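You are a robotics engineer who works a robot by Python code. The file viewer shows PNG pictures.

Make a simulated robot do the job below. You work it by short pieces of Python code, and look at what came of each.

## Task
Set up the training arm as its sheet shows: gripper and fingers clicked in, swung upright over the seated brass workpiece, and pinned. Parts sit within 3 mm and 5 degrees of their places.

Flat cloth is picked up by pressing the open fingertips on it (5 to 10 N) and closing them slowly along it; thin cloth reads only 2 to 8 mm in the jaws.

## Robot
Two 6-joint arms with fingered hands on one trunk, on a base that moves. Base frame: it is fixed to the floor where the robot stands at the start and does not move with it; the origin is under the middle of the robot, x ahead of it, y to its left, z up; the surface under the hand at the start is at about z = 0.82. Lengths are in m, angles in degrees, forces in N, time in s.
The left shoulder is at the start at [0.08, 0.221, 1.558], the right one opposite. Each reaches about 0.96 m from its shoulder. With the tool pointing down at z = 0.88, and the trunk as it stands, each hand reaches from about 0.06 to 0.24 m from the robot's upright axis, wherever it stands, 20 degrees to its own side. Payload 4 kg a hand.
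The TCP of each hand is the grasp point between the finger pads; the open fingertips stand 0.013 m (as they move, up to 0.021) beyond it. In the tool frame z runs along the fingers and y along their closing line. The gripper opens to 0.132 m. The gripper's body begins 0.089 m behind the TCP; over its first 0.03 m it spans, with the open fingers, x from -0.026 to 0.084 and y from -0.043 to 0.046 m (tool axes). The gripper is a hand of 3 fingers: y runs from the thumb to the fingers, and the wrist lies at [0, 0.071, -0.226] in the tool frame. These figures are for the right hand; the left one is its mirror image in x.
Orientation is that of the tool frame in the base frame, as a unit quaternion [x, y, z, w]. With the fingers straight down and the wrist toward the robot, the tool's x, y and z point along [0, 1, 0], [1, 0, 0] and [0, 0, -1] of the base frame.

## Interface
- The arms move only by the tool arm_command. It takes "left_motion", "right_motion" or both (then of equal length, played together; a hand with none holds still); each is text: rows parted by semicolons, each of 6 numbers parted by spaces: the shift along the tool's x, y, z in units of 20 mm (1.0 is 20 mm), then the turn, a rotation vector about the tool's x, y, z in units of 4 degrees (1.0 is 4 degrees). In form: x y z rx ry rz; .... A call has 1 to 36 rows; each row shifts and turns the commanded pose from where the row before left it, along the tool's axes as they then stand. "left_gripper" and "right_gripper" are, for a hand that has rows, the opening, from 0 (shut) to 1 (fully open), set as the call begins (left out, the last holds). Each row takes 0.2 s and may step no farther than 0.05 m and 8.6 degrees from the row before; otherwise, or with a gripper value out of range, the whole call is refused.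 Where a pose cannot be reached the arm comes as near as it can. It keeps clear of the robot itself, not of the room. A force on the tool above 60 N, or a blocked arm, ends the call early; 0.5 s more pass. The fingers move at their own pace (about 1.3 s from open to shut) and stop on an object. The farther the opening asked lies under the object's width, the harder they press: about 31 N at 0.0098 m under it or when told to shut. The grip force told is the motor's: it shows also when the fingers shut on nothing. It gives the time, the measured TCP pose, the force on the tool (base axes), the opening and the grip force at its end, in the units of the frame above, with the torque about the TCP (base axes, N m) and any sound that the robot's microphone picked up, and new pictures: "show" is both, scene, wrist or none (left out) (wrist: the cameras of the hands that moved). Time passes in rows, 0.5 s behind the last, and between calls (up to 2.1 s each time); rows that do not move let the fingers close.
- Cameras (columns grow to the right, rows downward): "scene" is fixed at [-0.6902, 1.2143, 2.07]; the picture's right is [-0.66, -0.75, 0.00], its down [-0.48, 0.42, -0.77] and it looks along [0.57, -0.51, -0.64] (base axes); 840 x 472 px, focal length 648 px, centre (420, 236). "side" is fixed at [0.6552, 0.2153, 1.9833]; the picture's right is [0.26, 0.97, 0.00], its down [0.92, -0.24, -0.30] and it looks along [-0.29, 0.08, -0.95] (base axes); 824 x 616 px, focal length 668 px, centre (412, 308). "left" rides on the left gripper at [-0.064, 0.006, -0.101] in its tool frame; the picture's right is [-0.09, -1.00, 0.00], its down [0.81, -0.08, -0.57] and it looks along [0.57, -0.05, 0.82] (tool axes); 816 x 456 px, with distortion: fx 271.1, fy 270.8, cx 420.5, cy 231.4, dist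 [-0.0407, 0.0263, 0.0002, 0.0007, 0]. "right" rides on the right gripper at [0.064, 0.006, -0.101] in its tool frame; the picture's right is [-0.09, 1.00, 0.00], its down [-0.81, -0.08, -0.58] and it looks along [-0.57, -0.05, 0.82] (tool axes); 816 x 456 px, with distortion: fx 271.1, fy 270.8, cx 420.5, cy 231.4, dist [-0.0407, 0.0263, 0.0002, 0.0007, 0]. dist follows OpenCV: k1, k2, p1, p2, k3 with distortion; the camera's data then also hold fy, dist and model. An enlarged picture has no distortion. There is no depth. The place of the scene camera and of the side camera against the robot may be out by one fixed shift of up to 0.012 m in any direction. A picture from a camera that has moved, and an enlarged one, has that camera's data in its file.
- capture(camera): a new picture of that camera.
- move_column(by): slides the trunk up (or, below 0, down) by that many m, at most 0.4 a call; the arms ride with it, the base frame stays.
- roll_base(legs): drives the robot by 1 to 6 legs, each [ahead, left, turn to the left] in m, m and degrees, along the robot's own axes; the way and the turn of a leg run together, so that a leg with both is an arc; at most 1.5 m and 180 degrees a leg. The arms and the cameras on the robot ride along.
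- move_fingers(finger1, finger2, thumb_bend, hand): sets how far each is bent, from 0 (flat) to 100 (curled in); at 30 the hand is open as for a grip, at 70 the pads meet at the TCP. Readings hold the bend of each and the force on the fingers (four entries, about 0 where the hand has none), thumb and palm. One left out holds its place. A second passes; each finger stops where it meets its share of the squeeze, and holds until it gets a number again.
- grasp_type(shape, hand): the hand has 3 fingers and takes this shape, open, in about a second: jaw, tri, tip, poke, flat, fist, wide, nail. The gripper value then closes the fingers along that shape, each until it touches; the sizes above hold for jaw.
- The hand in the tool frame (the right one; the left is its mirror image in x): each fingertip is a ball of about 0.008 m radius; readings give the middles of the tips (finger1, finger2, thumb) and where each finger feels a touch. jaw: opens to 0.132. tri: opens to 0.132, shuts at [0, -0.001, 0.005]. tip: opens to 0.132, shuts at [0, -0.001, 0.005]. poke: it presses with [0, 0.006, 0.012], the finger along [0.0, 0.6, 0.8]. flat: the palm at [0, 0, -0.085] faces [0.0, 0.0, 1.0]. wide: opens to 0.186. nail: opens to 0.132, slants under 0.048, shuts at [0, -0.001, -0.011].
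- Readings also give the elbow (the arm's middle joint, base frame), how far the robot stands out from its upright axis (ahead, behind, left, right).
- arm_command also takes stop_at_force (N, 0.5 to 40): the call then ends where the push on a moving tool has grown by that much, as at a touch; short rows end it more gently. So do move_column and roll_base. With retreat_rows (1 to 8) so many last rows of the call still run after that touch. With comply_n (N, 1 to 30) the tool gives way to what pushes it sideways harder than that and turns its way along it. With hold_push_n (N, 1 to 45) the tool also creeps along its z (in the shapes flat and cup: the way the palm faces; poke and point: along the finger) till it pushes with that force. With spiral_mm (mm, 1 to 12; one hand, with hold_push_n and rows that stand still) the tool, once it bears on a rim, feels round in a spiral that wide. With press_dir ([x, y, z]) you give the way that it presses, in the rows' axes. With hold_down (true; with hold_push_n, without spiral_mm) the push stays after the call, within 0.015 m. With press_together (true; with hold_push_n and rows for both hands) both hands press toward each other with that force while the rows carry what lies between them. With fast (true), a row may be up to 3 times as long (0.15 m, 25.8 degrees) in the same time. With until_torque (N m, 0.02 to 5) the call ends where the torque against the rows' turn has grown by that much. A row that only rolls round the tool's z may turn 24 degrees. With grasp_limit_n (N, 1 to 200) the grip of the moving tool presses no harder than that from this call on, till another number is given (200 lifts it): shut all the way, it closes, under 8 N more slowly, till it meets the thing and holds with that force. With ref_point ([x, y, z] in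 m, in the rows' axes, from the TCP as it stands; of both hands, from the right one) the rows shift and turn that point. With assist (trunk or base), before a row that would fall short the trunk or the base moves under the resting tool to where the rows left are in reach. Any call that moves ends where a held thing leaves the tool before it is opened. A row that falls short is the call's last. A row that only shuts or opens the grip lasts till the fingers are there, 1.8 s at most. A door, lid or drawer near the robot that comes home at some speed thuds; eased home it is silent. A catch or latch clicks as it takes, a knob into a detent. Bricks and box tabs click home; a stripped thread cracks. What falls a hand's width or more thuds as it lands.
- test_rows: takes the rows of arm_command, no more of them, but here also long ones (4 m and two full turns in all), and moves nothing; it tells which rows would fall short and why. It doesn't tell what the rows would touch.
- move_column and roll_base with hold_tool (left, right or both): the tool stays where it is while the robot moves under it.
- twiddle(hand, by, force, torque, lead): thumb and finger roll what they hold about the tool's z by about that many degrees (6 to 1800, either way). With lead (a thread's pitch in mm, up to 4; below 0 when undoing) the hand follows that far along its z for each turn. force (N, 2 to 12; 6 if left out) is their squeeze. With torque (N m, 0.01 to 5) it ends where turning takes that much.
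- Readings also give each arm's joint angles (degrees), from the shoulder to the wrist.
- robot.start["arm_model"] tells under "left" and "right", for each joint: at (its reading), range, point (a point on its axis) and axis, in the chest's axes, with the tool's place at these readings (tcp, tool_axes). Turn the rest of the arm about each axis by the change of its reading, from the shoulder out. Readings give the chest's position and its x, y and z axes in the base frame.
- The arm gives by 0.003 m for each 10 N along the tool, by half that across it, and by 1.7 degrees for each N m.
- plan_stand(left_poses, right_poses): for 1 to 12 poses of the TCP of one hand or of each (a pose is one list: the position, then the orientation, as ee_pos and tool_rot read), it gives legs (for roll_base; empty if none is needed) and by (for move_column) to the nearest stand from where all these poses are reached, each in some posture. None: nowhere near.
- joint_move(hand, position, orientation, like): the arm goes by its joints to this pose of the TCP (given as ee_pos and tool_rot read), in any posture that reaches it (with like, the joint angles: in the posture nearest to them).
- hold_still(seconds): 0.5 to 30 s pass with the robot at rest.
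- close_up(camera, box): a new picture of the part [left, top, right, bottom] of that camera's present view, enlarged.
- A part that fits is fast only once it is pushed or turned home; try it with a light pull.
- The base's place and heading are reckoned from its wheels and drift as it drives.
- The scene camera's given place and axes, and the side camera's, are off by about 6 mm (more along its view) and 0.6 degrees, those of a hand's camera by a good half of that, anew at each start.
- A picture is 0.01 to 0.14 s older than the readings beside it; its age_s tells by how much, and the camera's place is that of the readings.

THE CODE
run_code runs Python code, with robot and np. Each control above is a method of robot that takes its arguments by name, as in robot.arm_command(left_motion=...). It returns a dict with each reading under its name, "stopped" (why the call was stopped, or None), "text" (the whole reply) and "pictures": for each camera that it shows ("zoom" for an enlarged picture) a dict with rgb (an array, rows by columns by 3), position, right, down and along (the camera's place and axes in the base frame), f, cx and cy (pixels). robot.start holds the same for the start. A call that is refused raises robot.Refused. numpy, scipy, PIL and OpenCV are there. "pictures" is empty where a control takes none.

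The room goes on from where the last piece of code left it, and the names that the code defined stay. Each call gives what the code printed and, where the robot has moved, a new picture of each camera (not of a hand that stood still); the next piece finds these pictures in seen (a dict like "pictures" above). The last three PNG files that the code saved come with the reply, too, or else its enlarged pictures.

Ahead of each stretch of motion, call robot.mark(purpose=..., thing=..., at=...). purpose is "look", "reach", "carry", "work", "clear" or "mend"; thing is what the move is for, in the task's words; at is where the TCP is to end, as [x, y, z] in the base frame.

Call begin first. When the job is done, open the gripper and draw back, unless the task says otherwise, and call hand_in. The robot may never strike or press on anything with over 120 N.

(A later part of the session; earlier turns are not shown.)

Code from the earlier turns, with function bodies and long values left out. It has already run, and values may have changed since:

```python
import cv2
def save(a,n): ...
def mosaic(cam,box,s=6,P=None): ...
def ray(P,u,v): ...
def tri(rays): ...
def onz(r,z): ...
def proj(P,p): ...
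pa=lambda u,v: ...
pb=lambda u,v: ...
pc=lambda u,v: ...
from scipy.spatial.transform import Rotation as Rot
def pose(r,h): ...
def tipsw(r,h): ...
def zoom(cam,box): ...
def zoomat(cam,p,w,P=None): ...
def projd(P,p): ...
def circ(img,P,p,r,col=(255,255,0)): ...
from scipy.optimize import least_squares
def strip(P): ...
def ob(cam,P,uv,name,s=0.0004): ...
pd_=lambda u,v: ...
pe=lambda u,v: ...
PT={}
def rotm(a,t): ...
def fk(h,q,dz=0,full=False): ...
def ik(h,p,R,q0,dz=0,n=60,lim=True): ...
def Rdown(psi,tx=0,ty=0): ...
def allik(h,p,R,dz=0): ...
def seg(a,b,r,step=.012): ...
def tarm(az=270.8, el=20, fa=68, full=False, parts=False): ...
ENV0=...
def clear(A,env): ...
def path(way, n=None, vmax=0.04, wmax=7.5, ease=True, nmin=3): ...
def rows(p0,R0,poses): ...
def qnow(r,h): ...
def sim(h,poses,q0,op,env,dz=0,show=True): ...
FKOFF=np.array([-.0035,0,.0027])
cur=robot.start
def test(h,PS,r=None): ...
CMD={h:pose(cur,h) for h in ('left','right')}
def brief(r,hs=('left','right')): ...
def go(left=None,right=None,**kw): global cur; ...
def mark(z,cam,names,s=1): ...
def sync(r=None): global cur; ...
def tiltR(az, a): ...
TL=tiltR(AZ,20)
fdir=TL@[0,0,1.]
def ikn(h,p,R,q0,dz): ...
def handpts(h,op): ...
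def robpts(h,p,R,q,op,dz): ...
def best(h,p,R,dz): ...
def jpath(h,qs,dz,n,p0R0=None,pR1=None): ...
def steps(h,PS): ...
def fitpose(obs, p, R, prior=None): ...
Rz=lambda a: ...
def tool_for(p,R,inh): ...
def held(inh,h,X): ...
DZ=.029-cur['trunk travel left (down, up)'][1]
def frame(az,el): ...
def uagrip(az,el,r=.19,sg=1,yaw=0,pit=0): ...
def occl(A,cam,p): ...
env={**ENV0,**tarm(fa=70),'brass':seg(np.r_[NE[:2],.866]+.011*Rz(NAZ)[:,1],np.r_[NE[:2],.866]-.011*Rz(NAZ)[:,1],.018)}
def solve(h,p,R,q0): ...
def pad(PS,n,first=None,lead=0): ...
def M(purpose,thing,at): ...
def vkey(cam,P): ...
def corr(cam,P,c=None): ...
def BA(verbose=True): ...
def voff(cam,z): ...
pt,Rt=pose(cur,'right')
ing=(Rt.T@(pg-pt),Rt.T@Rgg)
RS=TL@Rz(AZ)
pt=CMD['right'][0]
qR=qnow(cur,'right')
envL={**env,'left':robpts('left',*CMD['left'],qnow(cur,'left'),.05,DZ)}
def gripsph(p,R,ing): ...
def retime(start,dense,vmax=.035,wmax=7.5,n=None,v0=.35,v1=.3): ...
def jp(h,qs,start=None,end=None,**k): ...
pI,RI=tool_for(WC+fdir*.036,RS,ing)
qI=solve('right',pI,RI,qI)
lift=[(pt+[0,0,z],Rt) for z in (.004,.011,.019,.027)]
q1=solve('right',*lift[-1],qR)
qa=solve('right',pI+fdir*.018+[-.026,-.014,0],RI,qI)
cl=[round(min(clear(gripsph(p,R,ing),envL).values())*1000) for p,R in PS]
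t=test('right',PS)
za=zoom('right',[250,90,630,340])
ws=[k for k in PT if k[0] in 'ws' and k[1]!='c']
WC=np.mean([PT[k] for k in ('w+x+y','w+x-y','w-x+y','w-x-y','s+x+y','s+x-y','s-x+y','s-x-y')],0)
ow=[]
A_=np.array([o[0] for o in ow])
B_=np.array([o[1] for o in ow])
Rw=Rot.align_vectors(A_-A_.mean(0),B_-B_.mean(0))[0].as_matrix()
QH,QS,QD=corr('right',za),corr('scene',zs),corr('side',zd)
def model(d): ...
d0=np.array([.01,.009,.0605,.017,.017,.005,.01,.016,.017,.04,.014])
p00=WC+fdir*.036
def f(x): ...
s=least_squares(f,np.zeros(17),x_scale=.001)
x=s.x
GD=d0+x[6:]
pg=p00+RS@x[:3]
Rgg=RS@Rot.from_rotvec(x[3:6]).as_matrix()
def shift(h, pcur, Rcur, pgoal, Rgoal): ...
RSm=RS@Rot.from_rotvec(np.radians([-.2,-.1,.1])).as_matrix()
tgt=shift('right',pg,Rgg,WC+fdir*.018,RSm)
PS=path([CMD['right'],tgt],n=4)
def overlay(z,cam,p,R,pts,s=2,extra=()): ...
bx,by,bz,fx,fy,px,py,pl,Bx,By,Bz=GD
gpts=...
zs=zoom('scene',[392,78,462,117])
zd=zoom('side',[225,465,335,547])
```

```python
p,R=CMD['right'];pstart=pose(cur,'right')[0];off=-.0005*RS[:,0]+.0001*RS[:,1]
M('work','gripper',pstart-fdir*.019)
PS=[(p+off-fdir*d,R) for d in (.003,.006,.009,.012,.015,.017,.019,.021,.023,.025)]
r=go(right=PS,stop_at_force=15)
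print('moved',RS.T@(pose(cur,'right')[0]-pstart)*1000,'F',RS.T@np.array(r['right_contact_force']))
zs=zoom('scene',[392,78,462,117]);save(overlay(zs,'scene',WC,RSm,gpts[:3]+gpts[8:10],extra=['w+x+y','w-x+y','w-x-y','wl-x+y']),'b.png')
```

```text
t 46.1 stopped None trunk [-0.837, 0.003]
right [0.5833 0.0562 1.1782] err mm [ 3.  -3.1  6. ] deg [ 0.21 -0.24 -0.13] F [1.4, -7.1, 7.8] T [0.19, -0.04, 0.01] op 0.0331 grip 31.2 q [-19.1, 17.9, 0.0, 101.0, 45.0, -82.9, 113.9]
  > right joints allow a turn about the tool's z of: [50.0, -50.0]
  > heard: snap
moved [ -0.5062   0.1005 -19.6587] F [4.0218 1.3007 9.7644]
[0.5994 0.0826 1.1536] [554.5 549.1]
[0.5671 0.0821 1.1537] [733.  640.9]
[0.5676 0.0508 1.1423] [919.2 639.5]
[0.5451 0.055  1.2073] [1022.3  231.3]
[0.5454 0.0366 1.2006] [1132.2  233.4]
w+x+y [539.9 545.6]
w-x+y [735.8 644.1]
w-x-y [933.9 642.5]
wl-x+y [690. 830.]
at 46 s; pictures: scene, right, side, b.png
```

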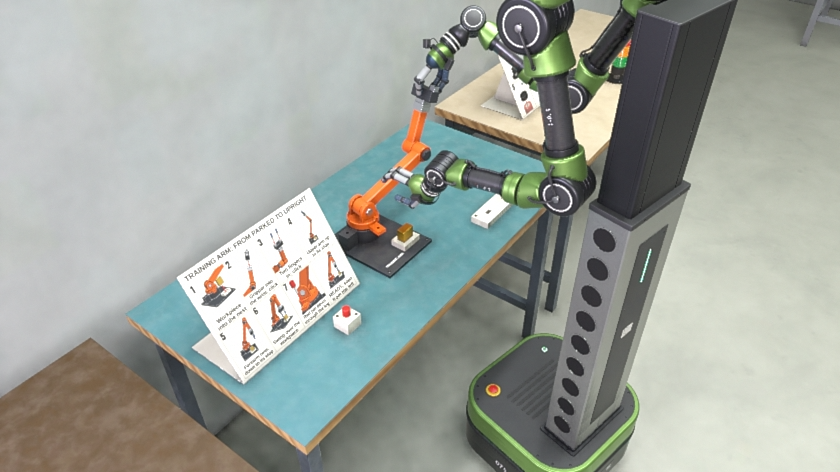

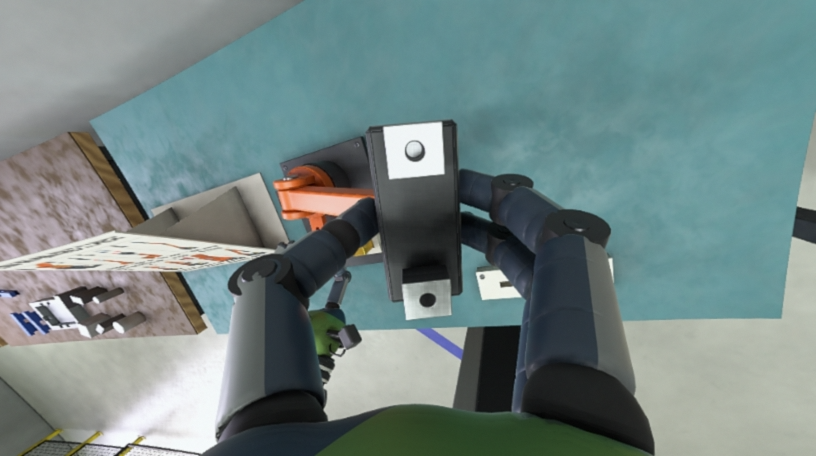

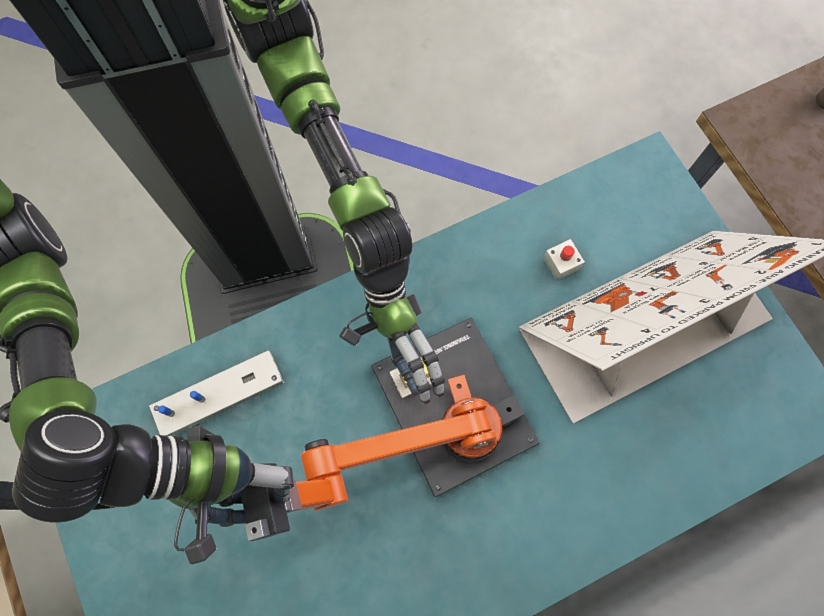

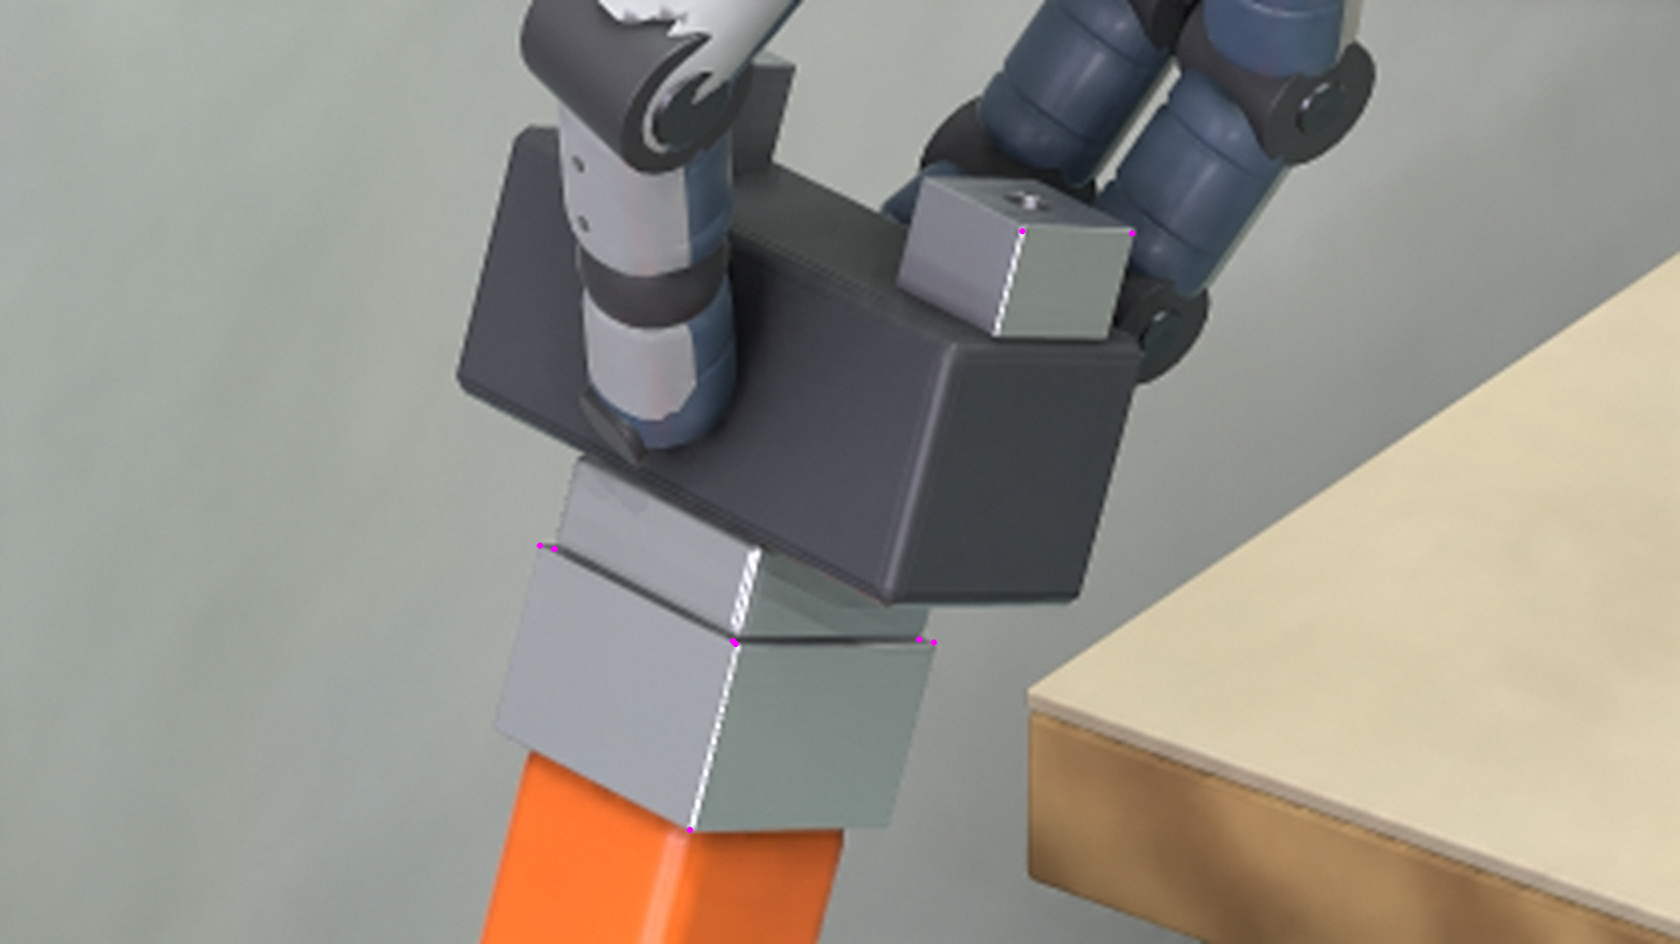

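```python
p,R=CMD['right'];pin_=pose(cur,'right')[0]
M('work','gripper',pin_)
PS=[(p+fdir*d,R) for d in (.003,.006,.008,.008,.008)]
r=go(right=PS)
print('moved',RS.T@(pose(cur,'right')[0]-pin_)*1000,'F',RS.T@np.array(r['right_contact_force']))
zs=zoom('scene',[392,78,462,117]);save(overlay(zs,'scene',WC,RSm,gpts[:3]+gpts[8:10],extra=['w+x+y','w-x+y','w-x-y','wl-x+y']),'b.png')
```

```text
t 47.2 stopped None trunk [-0.837, 0.003]
right [0.5821 0.0562 1.1783] err mm [ 1.7 -0.3 -1.4] deg [ 0.09 -0.   -0.11] F [1.9, -3.0, -5.6] T [0.19, 0.01, 0.01] op 0.0325 grip 30.8 q [-19.0, 17.9, 0.0, 101.5, 45.0, -83.6, 114.4]
  > right joints allow a turn about the tool's z of: [50.0, -50.0]
moved [-0.0499 -1.1999  0.0882] F [ 4.759   1.8579 -4.2272]
[0.5994 0.0826 1.1536] [554.5 549.1]
[0.5671 0.0821 1.1537] [733.  640.9]
[0.5676 0.0508 1.1423] [919.2 639.5]
[0.5451 0.055  1.2073] [1022.3  231.3]
[0.5454 0.0366 1.2006] [1132.2  233.4]
w+x+y [539.9 545.6]
w-x+y [735.8 644.1]
w-x-y [933.9 642.5]
wl-x+y [690. 830.]
at 47 s; pictures: scene, side, b.png
```

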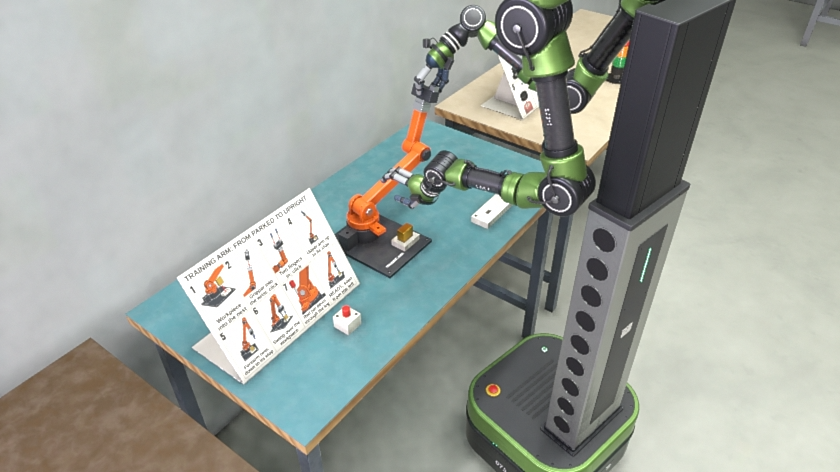

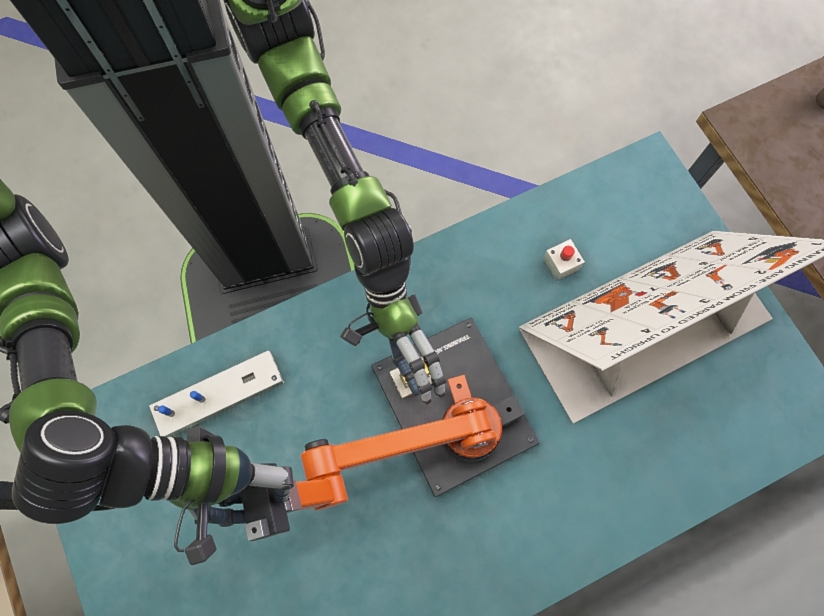

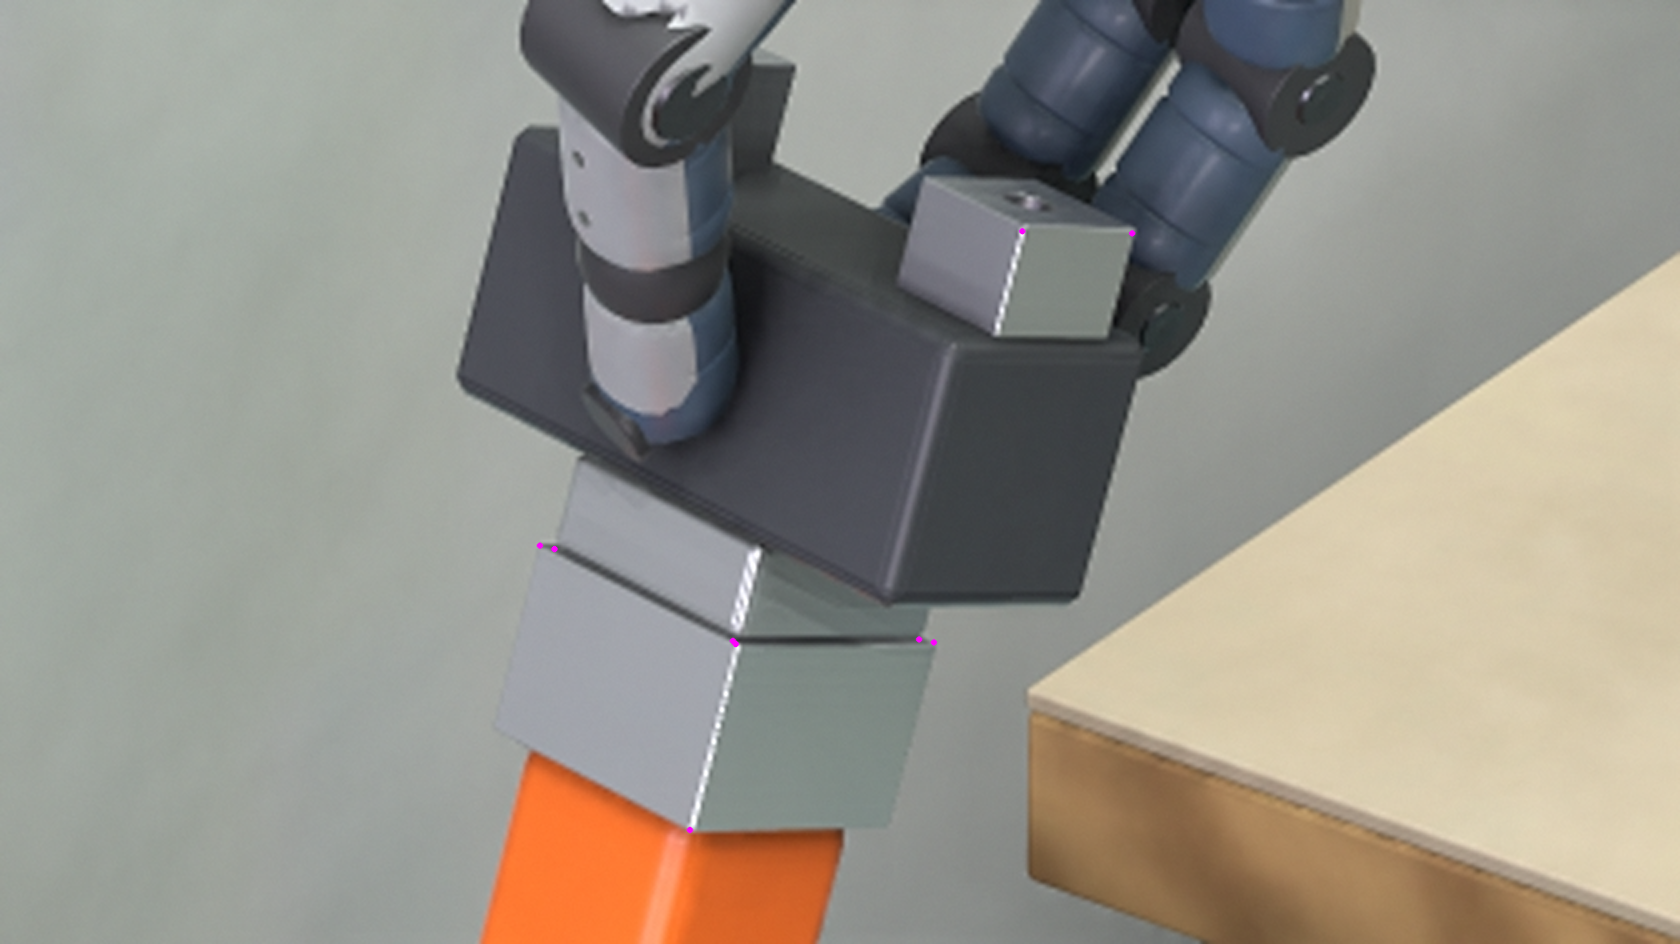

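```python
CMD['right']=(CMD['right'][0]+[.0025,-.0007,.0002],CMD['right'][1])
F1=PT['f1top'].copy();F2=PT['f2top'].copy();print(F1,F2)
RF=Rdown(-125,-1.5,0)
def fgrip(F,h=0): return F+[0,0,-.013+h]-RF@np.array([0,.004,.0045])
p,R=CMD['right'];qR=qnow(cur,'right')
out=[(p+fdir*d,R) for d in (-.002,-.002,.008,.024,.044)]
q1=solve('right',*out[-1],qR);qF=solve('right',fgrip(F1,.04),RF,[-18,-17,102,31,-57,127]);print(q1,qF)
qa=solve('right',out[-1][0]+[-.05,-.05,.005],TL@Rdown(-100,-3,12),q1);qb=solve('right',fgrip(F1,.09)+[.012,.005,0],RF,qF);print(qa,qb)
PS=out+jp('right',[q1,qa,qb,qF],out[-1],(fgrip(F1,.04),RF),v0=.55,vmax=.042,wmax=8)
env={**ENV0,**tarm(fa=70,full=True),'brass':env['brass']};env.pop('trayg');env.pop('fi');envL={**env,'left':robpts('left',*CMD['left'],qnow(cur,'left'),.05,DZ)}
Q=sim('right',PS,qR,.056,envL,DZ);print(steps('right',PS),test('right',PS))
```

```text
[ 0.3657 -0.0786  0.8918] [ 0.3764 -0.1328  0.8918]
[-17.2706  20.3398 105.7639  45.7697 -89.4719 118.1095] [-20.3393 -17.0714 102.9758  25.4331 -55.4691 136.4953]
[-12.4837  12.8871 117.8717  46.4635 -91.8365 129.8473] [-20.4464 -15.9144 110.4354  23.2695 -63.2786 140.7333]
0 [0.583 0.057 1.178] [-19  18 101  45 -84 114] err 0.0 gr 2
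1 [0.583 0.057 1.178] [-19  18 101  45 -84 114] err 0.0 gr 2
2 [0.583 0.053 1.187] [-19  18 102  45 -85 115] err 0.0 gr 2
3 [0.583 0.048 1.202] [-18  19 104  45 -87 116] err 0.0 gr 7
4 [0.583 0.041 1.221] [-17  20 106  46 -89 118] err 0.0 gr 19
5 [0.575 0.027 1.229] [-16  19 109  46 -90 121] err 0.0 gr 24
6 [0.562 0.009 1.238] [-14  17 114  46 -91 125] err 0.0 gr 34
7 [ 0.541 -0.007  1.234] [-13  14 118  46 -92 129] err 0.0 gr 35
8 [ 0.521 -0.011  1.211] [-13  11 118  46 -92 131] err 0.0 gr 23
9 [ 0.504 -0.014  1.184] [-13   8 118  45 -90 133] err 0.0 gr 21
10 [ 0.488 -0.017  1.157] [-14   5 117  42 -88 134] err 0.0 gr 23
11 [ 0.472 -0.021  1.13 ] [-15   2 117  40 -86 136] err 0.0 gr 31
12 [ 0.455 -0.027  1.102] [-16  -1 116  37 -83 137] err 0.0 gr 47
13 [ 0.438 -0.034  1.075] [-17  -5 116  34 -80 138] err 0.0 gr 72
14 [ 0.421 -0.043  1.047] [-18  -8 115  31 -76 139] err 0.0 gr 98
15 [ 0.404 -0.053  1.02 ] [-19 -11 114  27 -72 140] err 0.0 f1 113
16 [ 0.387 -0.065  0.992] [-20 -14 112  24 -68 140] err 0.0 f1 86
17 [ 0.377 -0.072  0.96 ] [-20 -16 109  24 -61 140] err 0.0 f1 57
18 [ 0.37  -0.075  0.934] [-20 -17 105  25 -57 138] err 0.0 f2 35
19 [ 0.368 -0.075  0.923] [-20 -17 103  25 -55 136] err 0.0 f2 27
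(np.float64(0.03479273387751546), np.float64(4.745501031129871)) every row is in reach
at 47 s; pictures: scene, side
```

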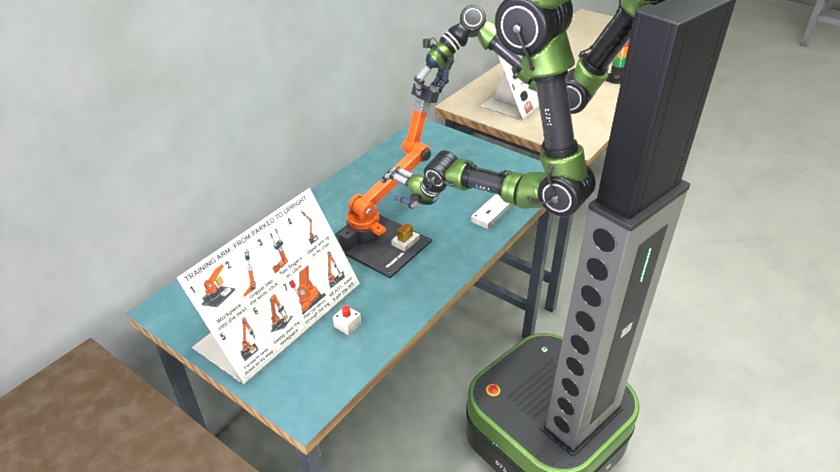

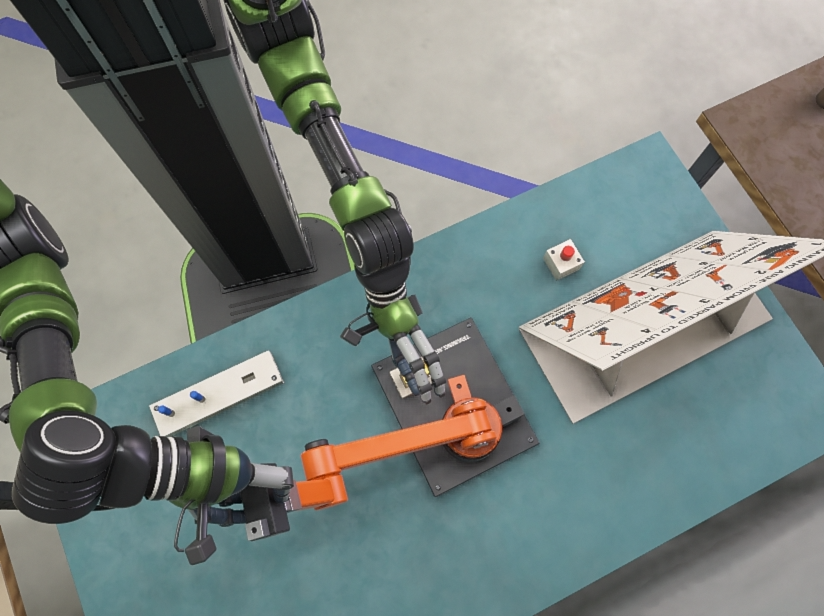

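```python
env['blk']=np.vstack([seg(WC+fdir*.045+s*.03*RS[:,1],WC+fdir*.052+s*.03*RS[:,1],.014) for s in (-1,1)]);envL={**env,'left':envL['left']}
qa=solve('right',out[-1][0]+[-.06,-.07,.004],TL@Rdown(-100,-3,12),q1)
PS=jp('right',[q1,qa,qb,qF],out[-1],(fgrip(F1,.04),RF),vmax=.046,wmax=8)
Q=sim('right',PS,q1,.056,envL,DZ,show=False);cl=[round(min(clear(robpts('right',*x,q,.056,DZ),envL).values())*1000) for x,q in zip(PS,Q)];t=test('right',out+PS);print(cl,t)
assert min(cl)>15 and 'short' not in t
M('clear','gripper',out[-1][0]);r=go(right=out,right_gripper=.42)
M('reach','finger',fgrip(F1));r=go(right=PS,right_gripper=.3)
za=zoom('right',[240,60,620,272]);zs=zoom('scene',[392,70,462,109]);zd=zoom('side',[215,465,325,547])
save(mark(za,'right',['f1top','f2top','tscrew-y','tray+x-y','tray-x-y','tscrew+y','tray+x+y','tray-x+y'],2),'a.png')
hp=[(sx*bx,sy*.03+s2*by,bz) for sy in (1,-1) for sx in (-1,1) for s2 in (-1,1)]+[(0,.03,bz),(0,-.03,bz)]
save(overlay(zs,'scene',WC,RSm,hp),'b.png');save(overlay(zd,'side',WC,RSm,hp),'c.png')
```

```text
[22, 24, 37, 36, 35, 38, 45, 60, 87, 113, 96, 62, 37, 27] every row is in reach
t 48.8 stopped None trunk [-0.837, 0.003]
right [0.5822 0.0411 1.2207] err mm [-0.9  0.3 -0.5] deg [-0.14  0.   -0.14] F [-0.8, 0.1, -0.3] T [0.01, -0.02, 0.05] op 0.0554 grip 0.0 q [-17.3, 20.1, 0.0, 105.9, 45.5, -89.3, 118.0]
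  > right joints allow a turn about the tool's z of: [50.0, -40.0]
t 52.2 stopped None trunk [-0.837, 0.003]
right [ 0.3671 -0.0723  0.9229] err mm [-0.9  2.9 -0.3] deg [-0.09 -0.09 -0.38] F [-0.2, -0.3, -0.5] T [0.02, 0.02, 0.01] op 0.0397 grip 0.1 q [-21.1, -16.8, 0.0, 102.4, 24.8, -54.7, 137.6]
  > right joints allow a turn about the tool's z of: [20.0, -100.0]
f1top [811.7 523.3]
f2top [1121.5  165.5]
tscrew-y [1226.7   84.1]
tray-x-y [1320.5   68.4]
tscrew+y [353.9 807.5]
tray+x+y [292.9 810.3]
tray-x+y [535.4 931.5]
[0.6051 0.056  1.2071] [682.6 258.6]
[0.6225 0.0563 1.2071] [586.1 211.8]
[0.6054 0.0376 1.2004] [793.  261.9]
[0.6228 0.0379 1.2004] [696.6 215.4]
[0.5451 0.055  1.2073] [1022.3  423.3]
[0.5625 0.0553 1.2072] [922.3 374.8]
[0.5454 0.0366 1.2006] [1132.2  425.4]
[0.5628 0.0369 1.2006] [1032.3  377.3]
[0.6139 0.047  1.2037] [689.7 236.8]
[0.554  0.046  1.2039] [1027.4  400.1]
[0.6051 0.056  1.2071] [680.9 826.7]
[0.6225 0.0563 1.2071] [ 729.6 1067.8]
[0.6054 0.0376 1.2004] [456. 897.]
[0.6228 0.0379 1.2004] [ 502.9 1137. ]
[0.5451 0.055  1.2073] [518.2  22.2]
[0.5625 0.0553 1.2072] [564.7 252.3]
[0.5454 0.0366 1.2006] [299.5  95.9]
[0.5628 0.0369 1.2006] [344.3 325. ]
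[0.6139 0.047  1.2037] [591.9 981.8]
[0.554  0.046  1.2039] [431.3 173.6]
at 52 s; pictures: scene, right, side, a.png, b.png, c.png
```

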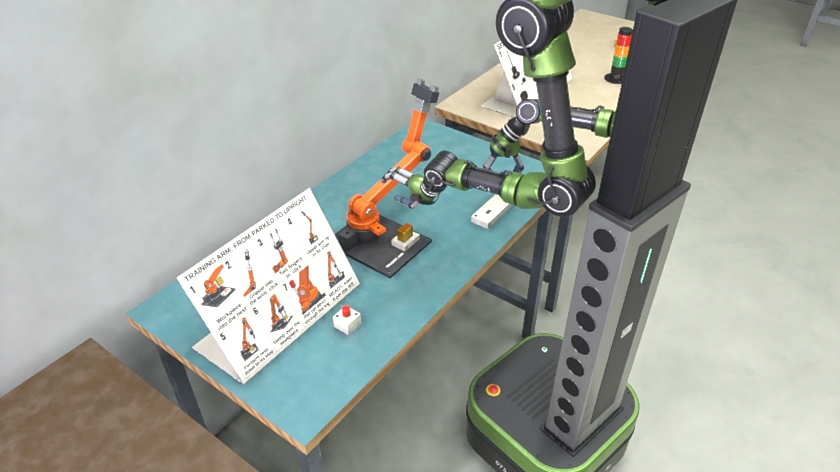

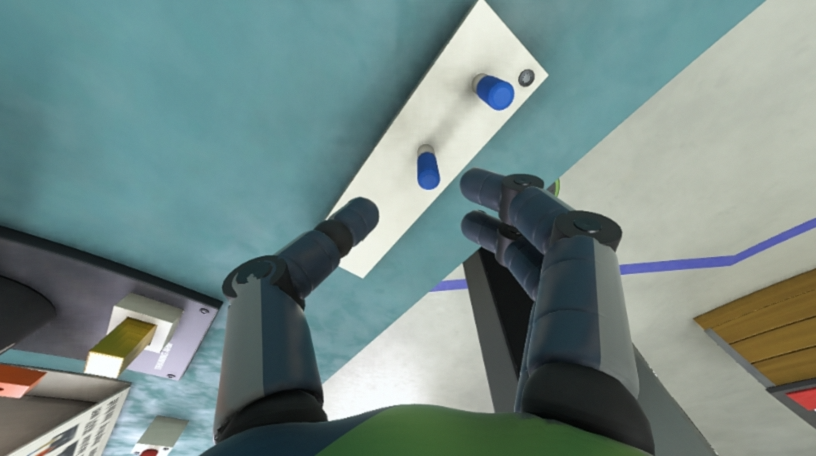

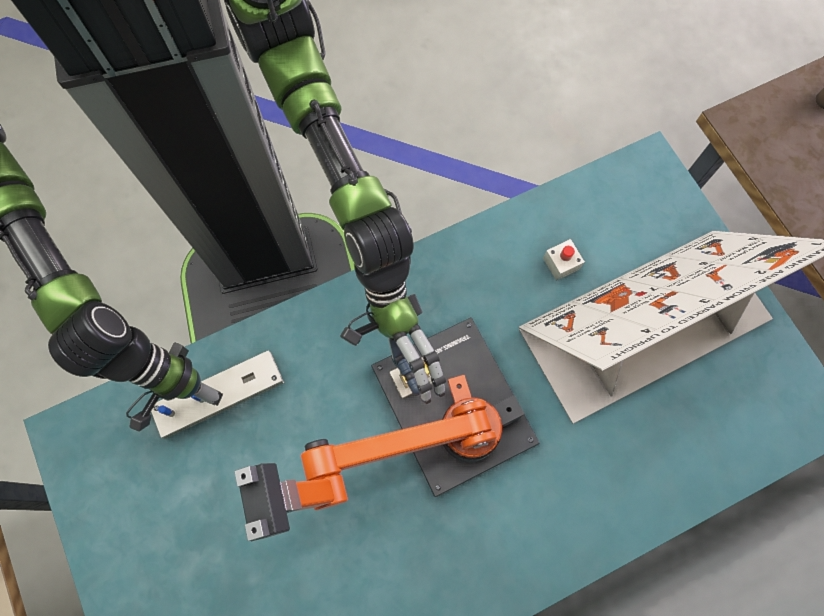

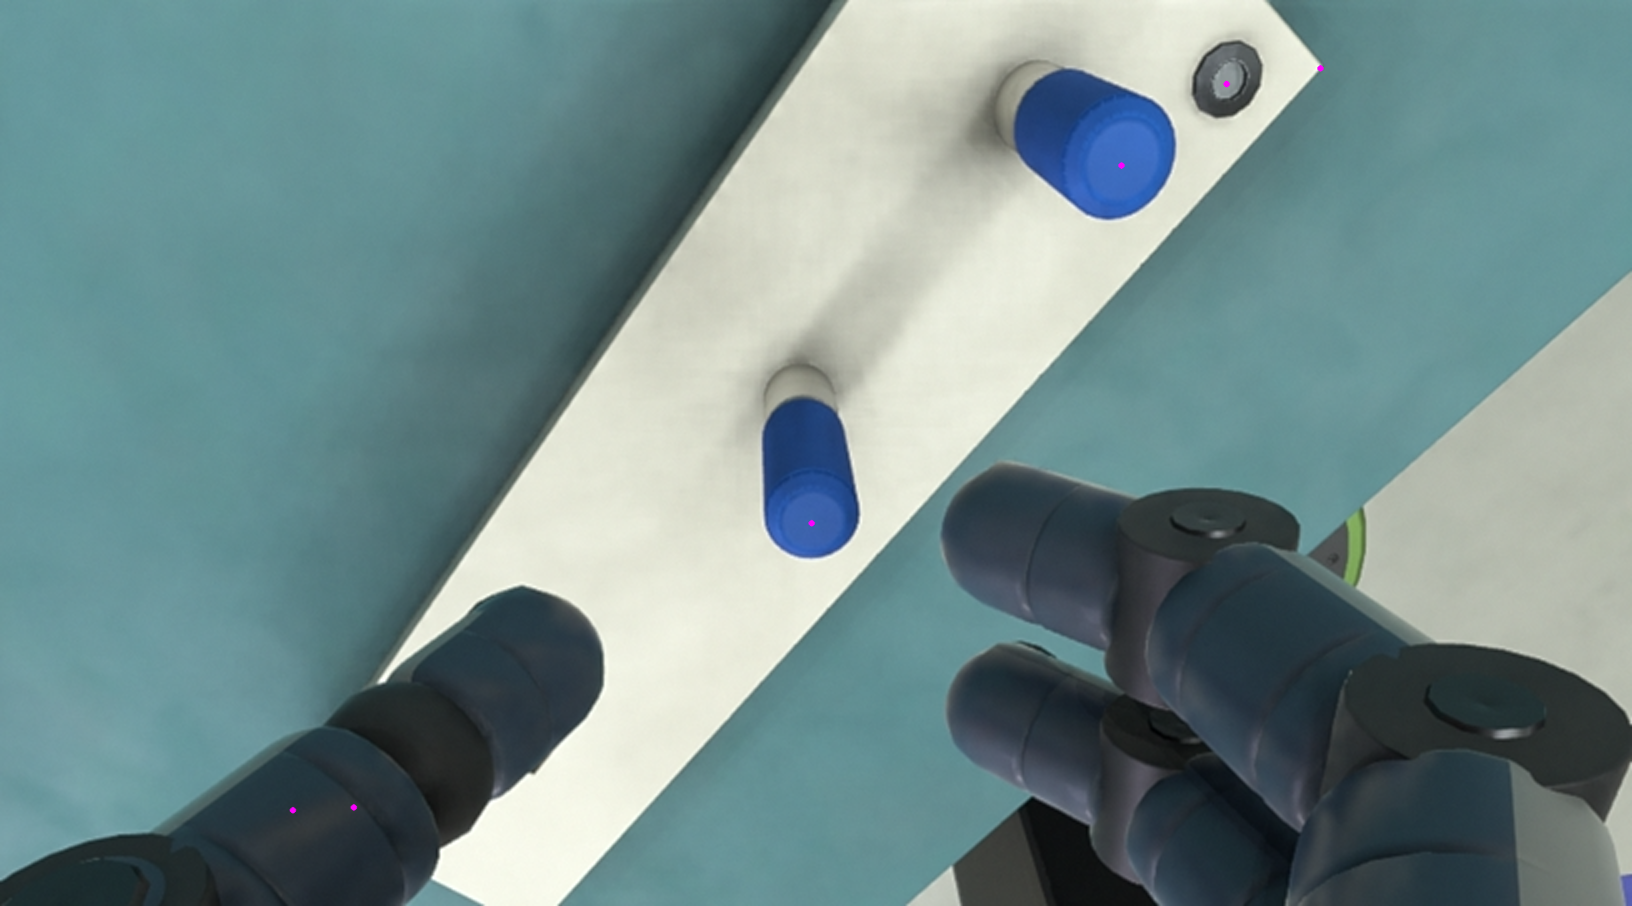

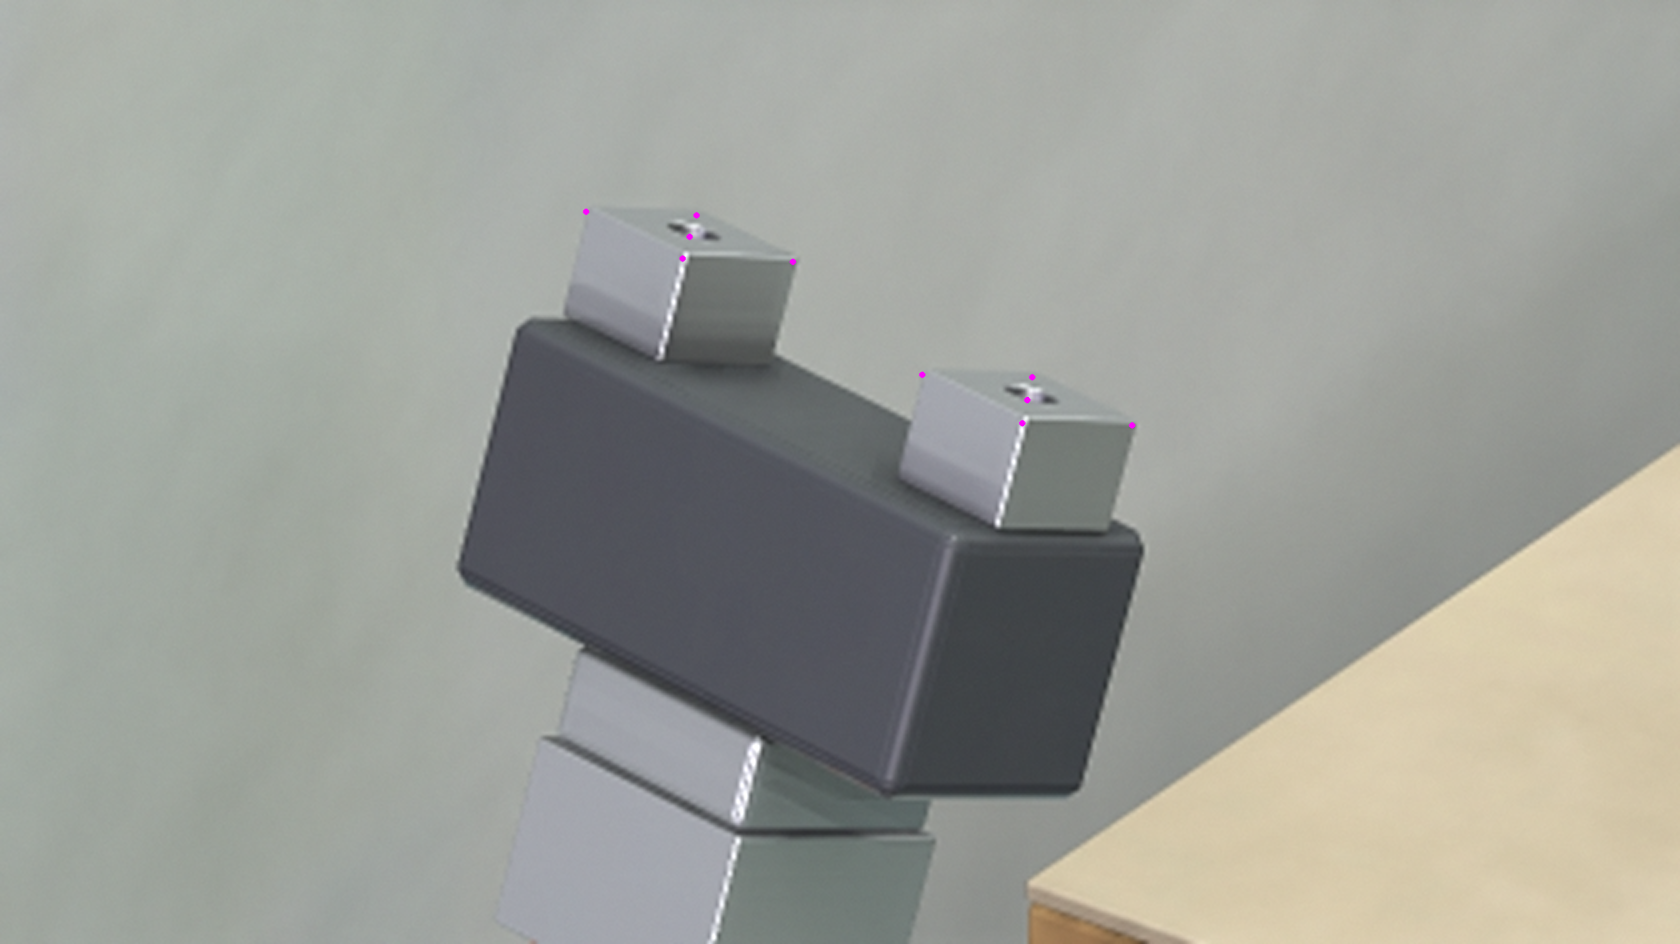

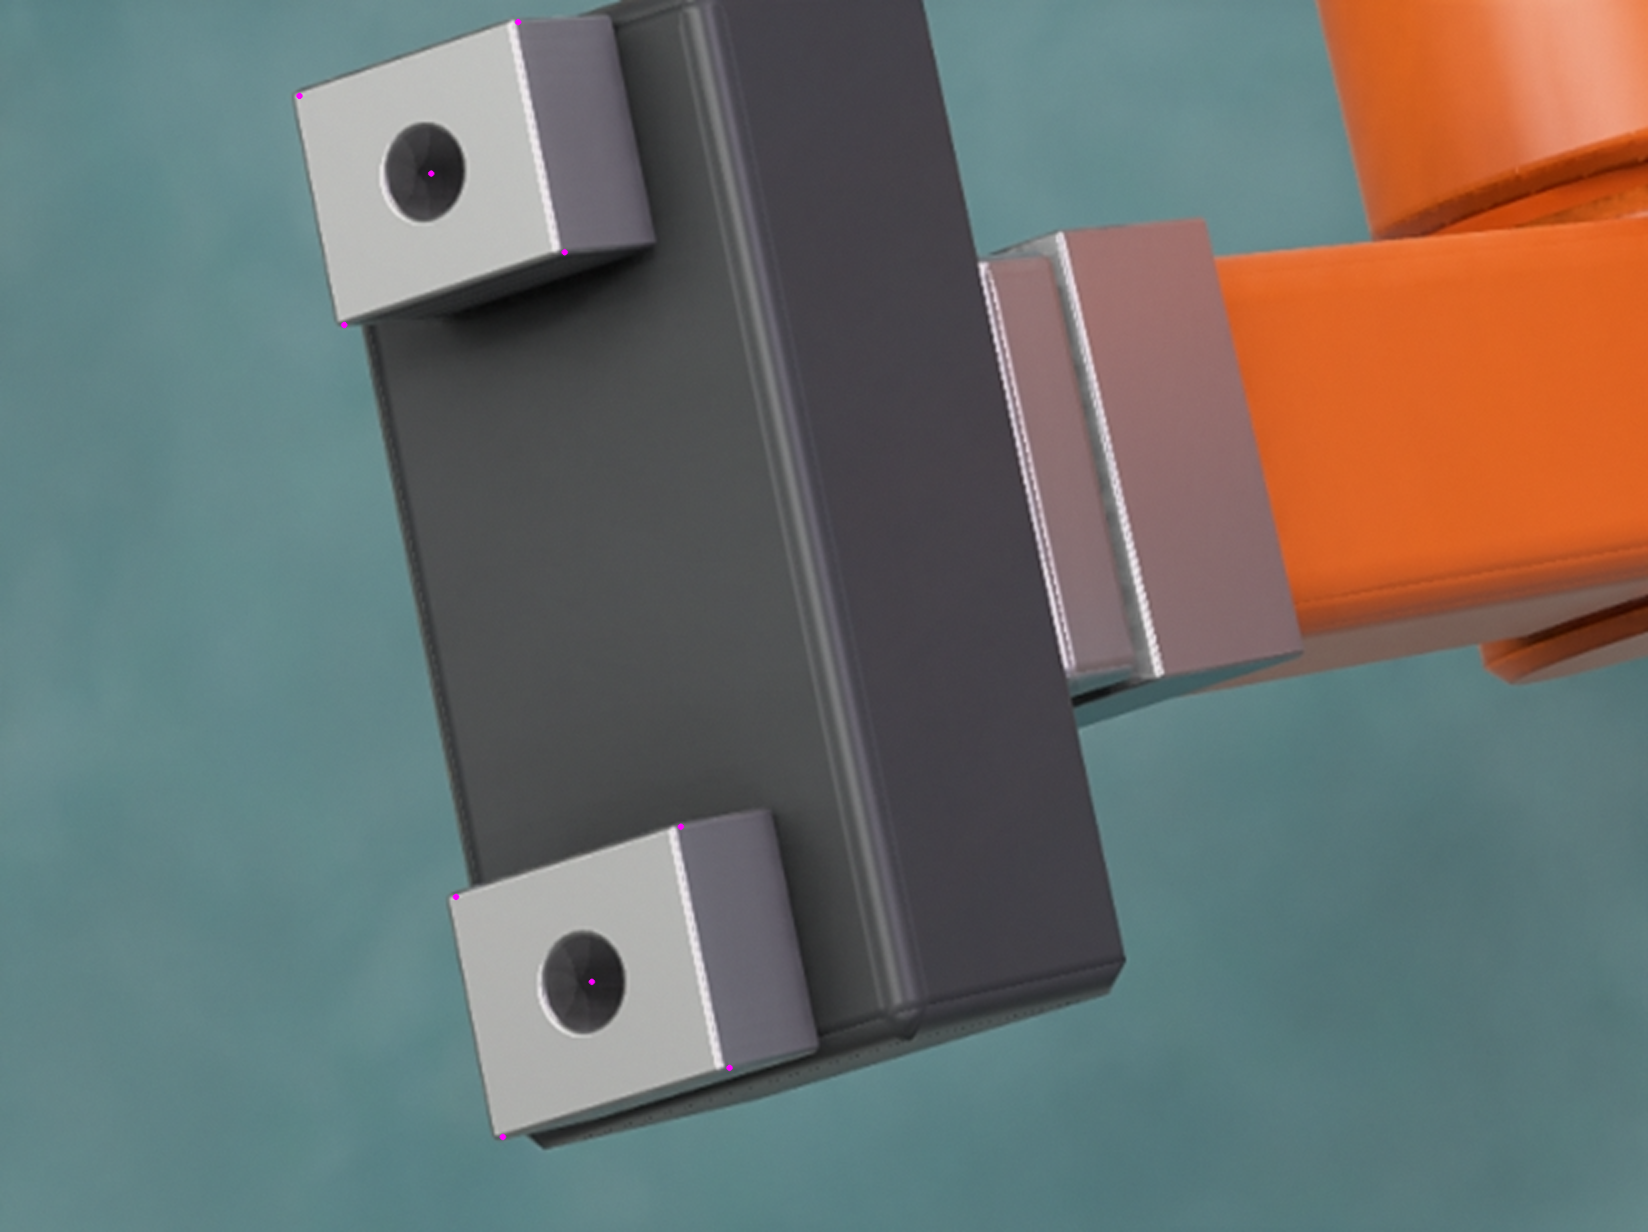

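```python
for k,uv in (('f1top',(812,519)),('f2top',(1123,159)),('tscrew-y',(1229,79)),('tray-x-y',(1322,65))): ob('right',za,np.array(uv)/2,k,.0003)
for k,a_,b_ in (('hN',(1031,393),(423,172)),('hF',(694,231),(582,983))): ob('scene',zs,np.array(a_)/2,k,.0002);ob('side',zd,np.array(b_)/2,k,.0002)
BA()
print(PT['hN'],PT['hF'],np.linalg.norm(PT['hN']-PT['hF']),PT['f1top'],PT['f2top'])
c=robot.capture(camera='right');print(c.keys(),c['text'][:300])
p,R=pose(cur,'right');print(za['position'],p+R@[.064,.006,-.101],c['pictures']['right']['position'])
print(fk('right',qnow(cur,'right'),DZ)[0]-FKOFF,p,CMD['right'][0],cur['chest position'],cur['chest axes'])
```

```text
scene [-0.04 -0.11  0.28] [  5.1   7.2 -11.8]
side [ 0.06  0.07 -0.2 ] [-1.4 -6.2  5. ]
left [0.03 0.18 0.06] [ 0.3  2.5 -1.1]
right [-0.16 -0.09 -0.5 ] [ 0.5  1.3 -8.8]
  view left [0.3968 0.2063 1.0532] [-0.01  0.04  0.02] [ 0.1  0.3 -0.5]
  view left [0.4069 0.3274 1.0125] [ 0.03 -0.02  0.01] [-0.4 -0.5  0.1]
  view left [0.5753 0.3353 1.0439] [ 0.05 -0.02 -0.04] [ 0.  -0.4  0.1]
  view left [0.6786 0.2644 1.0556] [-0.03 -0.05 -0.04] [-0.5  0.4  0. ]
  view left [0.679  0.2642 0.993 ] [-0.02 -0.03  0.02] [-0.4  0.3  0.2]
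  view right [0.322  0.0354 1.0406] [-0.04  0.05  0.03] [ 1.3  0.2 -0. ]
  view right [0.3426 0.0373 0.9909] [ 0.03 -0.04 -0.01] [-0.5 -0.4 -0. ]
  view right [ 0.4168 -0.112   1.0246] [-0.02 -0.01 -0.01] [-0.   0.2  0.1]
  view right [ 0.606  -0.1565  1.0428] [-0.   -0.    0.01] [0.  0.  0.1]
  view right [0.6193 0.0085 1.3242] [ 0.04 -0.01 -0.06] [-0.5 -0.3 -0.3]
rms 0.0003322347654382405
   right tray+x+y 1.19
   side tip0right2 1.11
   scene tray-x-y_b 1.1
   side nin-x-y 1.08
   right tray-x+y 0.94
[0.5538 0.0455 1.2048] [0.6139 0.0463 1.2044] 0.06009218729774497 [ 0.3658 -0.0788  0.8916] [ 0.3766 -0.133   0.8916]
dict_keys(['stopped', 'text', 'taken', 'pictures']) taken
[ 0.4168 -0.112   1.0246] [ 0.4172 -0.1119  1.0242] [ 0.4168 -0.112   1.0246]
[ 0.3686 -0.072   0.921 ] [ 0.3671 -0.0723  0.9229] [ 0.368  -0.0752  0.9232] [0.0012, 0.0007, 1.5843] [[1.0, 0.0, -0.0008], [0.0, 1.0, -0.0002], [0.0008, 0.0002, 1.0]]
at 52 s; pictures: none, as the robot has not moved
```

```python
F1=PT['f1top'].copy();F2=PT['f2top'].copy()
p,R=pose(cur,'right');CMD['right']=(p+voff('right',za),R)
r=go(right=path([CMD['right'],(fgrip(F1),RF)],vmax=.016))
r=go(right=[CMD['right']],right_gripper=0)
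print(r['right_fingertips'],r['right_finger forces'],r['right_bend'])
za=zoom('right',[320,110,540,290]);save(mark(za,'right',['f1top',F1-[0,0,.049]],2),'a.png')
```

```text
t 53.8 stopped None trunk [-0.837, 0.003]
right [ 0.3672 -0.0786  0.8841] err mm [-1.  -3.2  1.1] deg [-0.16  0.06  0.09] F [0.1, -0.3, -0.5] T [0.0, -0.02, -0.02] op 0.0397 grip 0.0 q [-19.6, -15.4, 0.0, 94.6, 28.2, -49.9, 131.7]
  > right joints allow a turn about the tool's z of: [20.0, -110.0]
t 55.9 stopped None trunk [-0.837, 0.003]
right [ 0.3668 -0.0785  0.8837] err mm [-1.4 -3.1  0.7] deg [-0.16  0.06  0.09] F [-1.1, -0.2, 0.6] T [-0.01, 0.04, 0.01] op 0.0021 grip 22.6 q [-19.6, -15.4, 0.0, 94.5, 28.2, -49.9, 131.7]
  > right joints allow a turn about the tool's z of: [20.0, -110.0]
[[0.0122, 0.0007, 0.0023], [-0.0115, 0.0104, 0.0059], [0.0003, -0.0075, 0.0019]] [0.1, 14.1, 0.1, 0.1, 17.3, 0.0] [74.0, 69.0, 74.0]
f1top [776.5 605. ]
[ 0.3658 -0.0788  0.8426] [766. 373.]
at 56 s; pictures: scene, right, side, a.png
```

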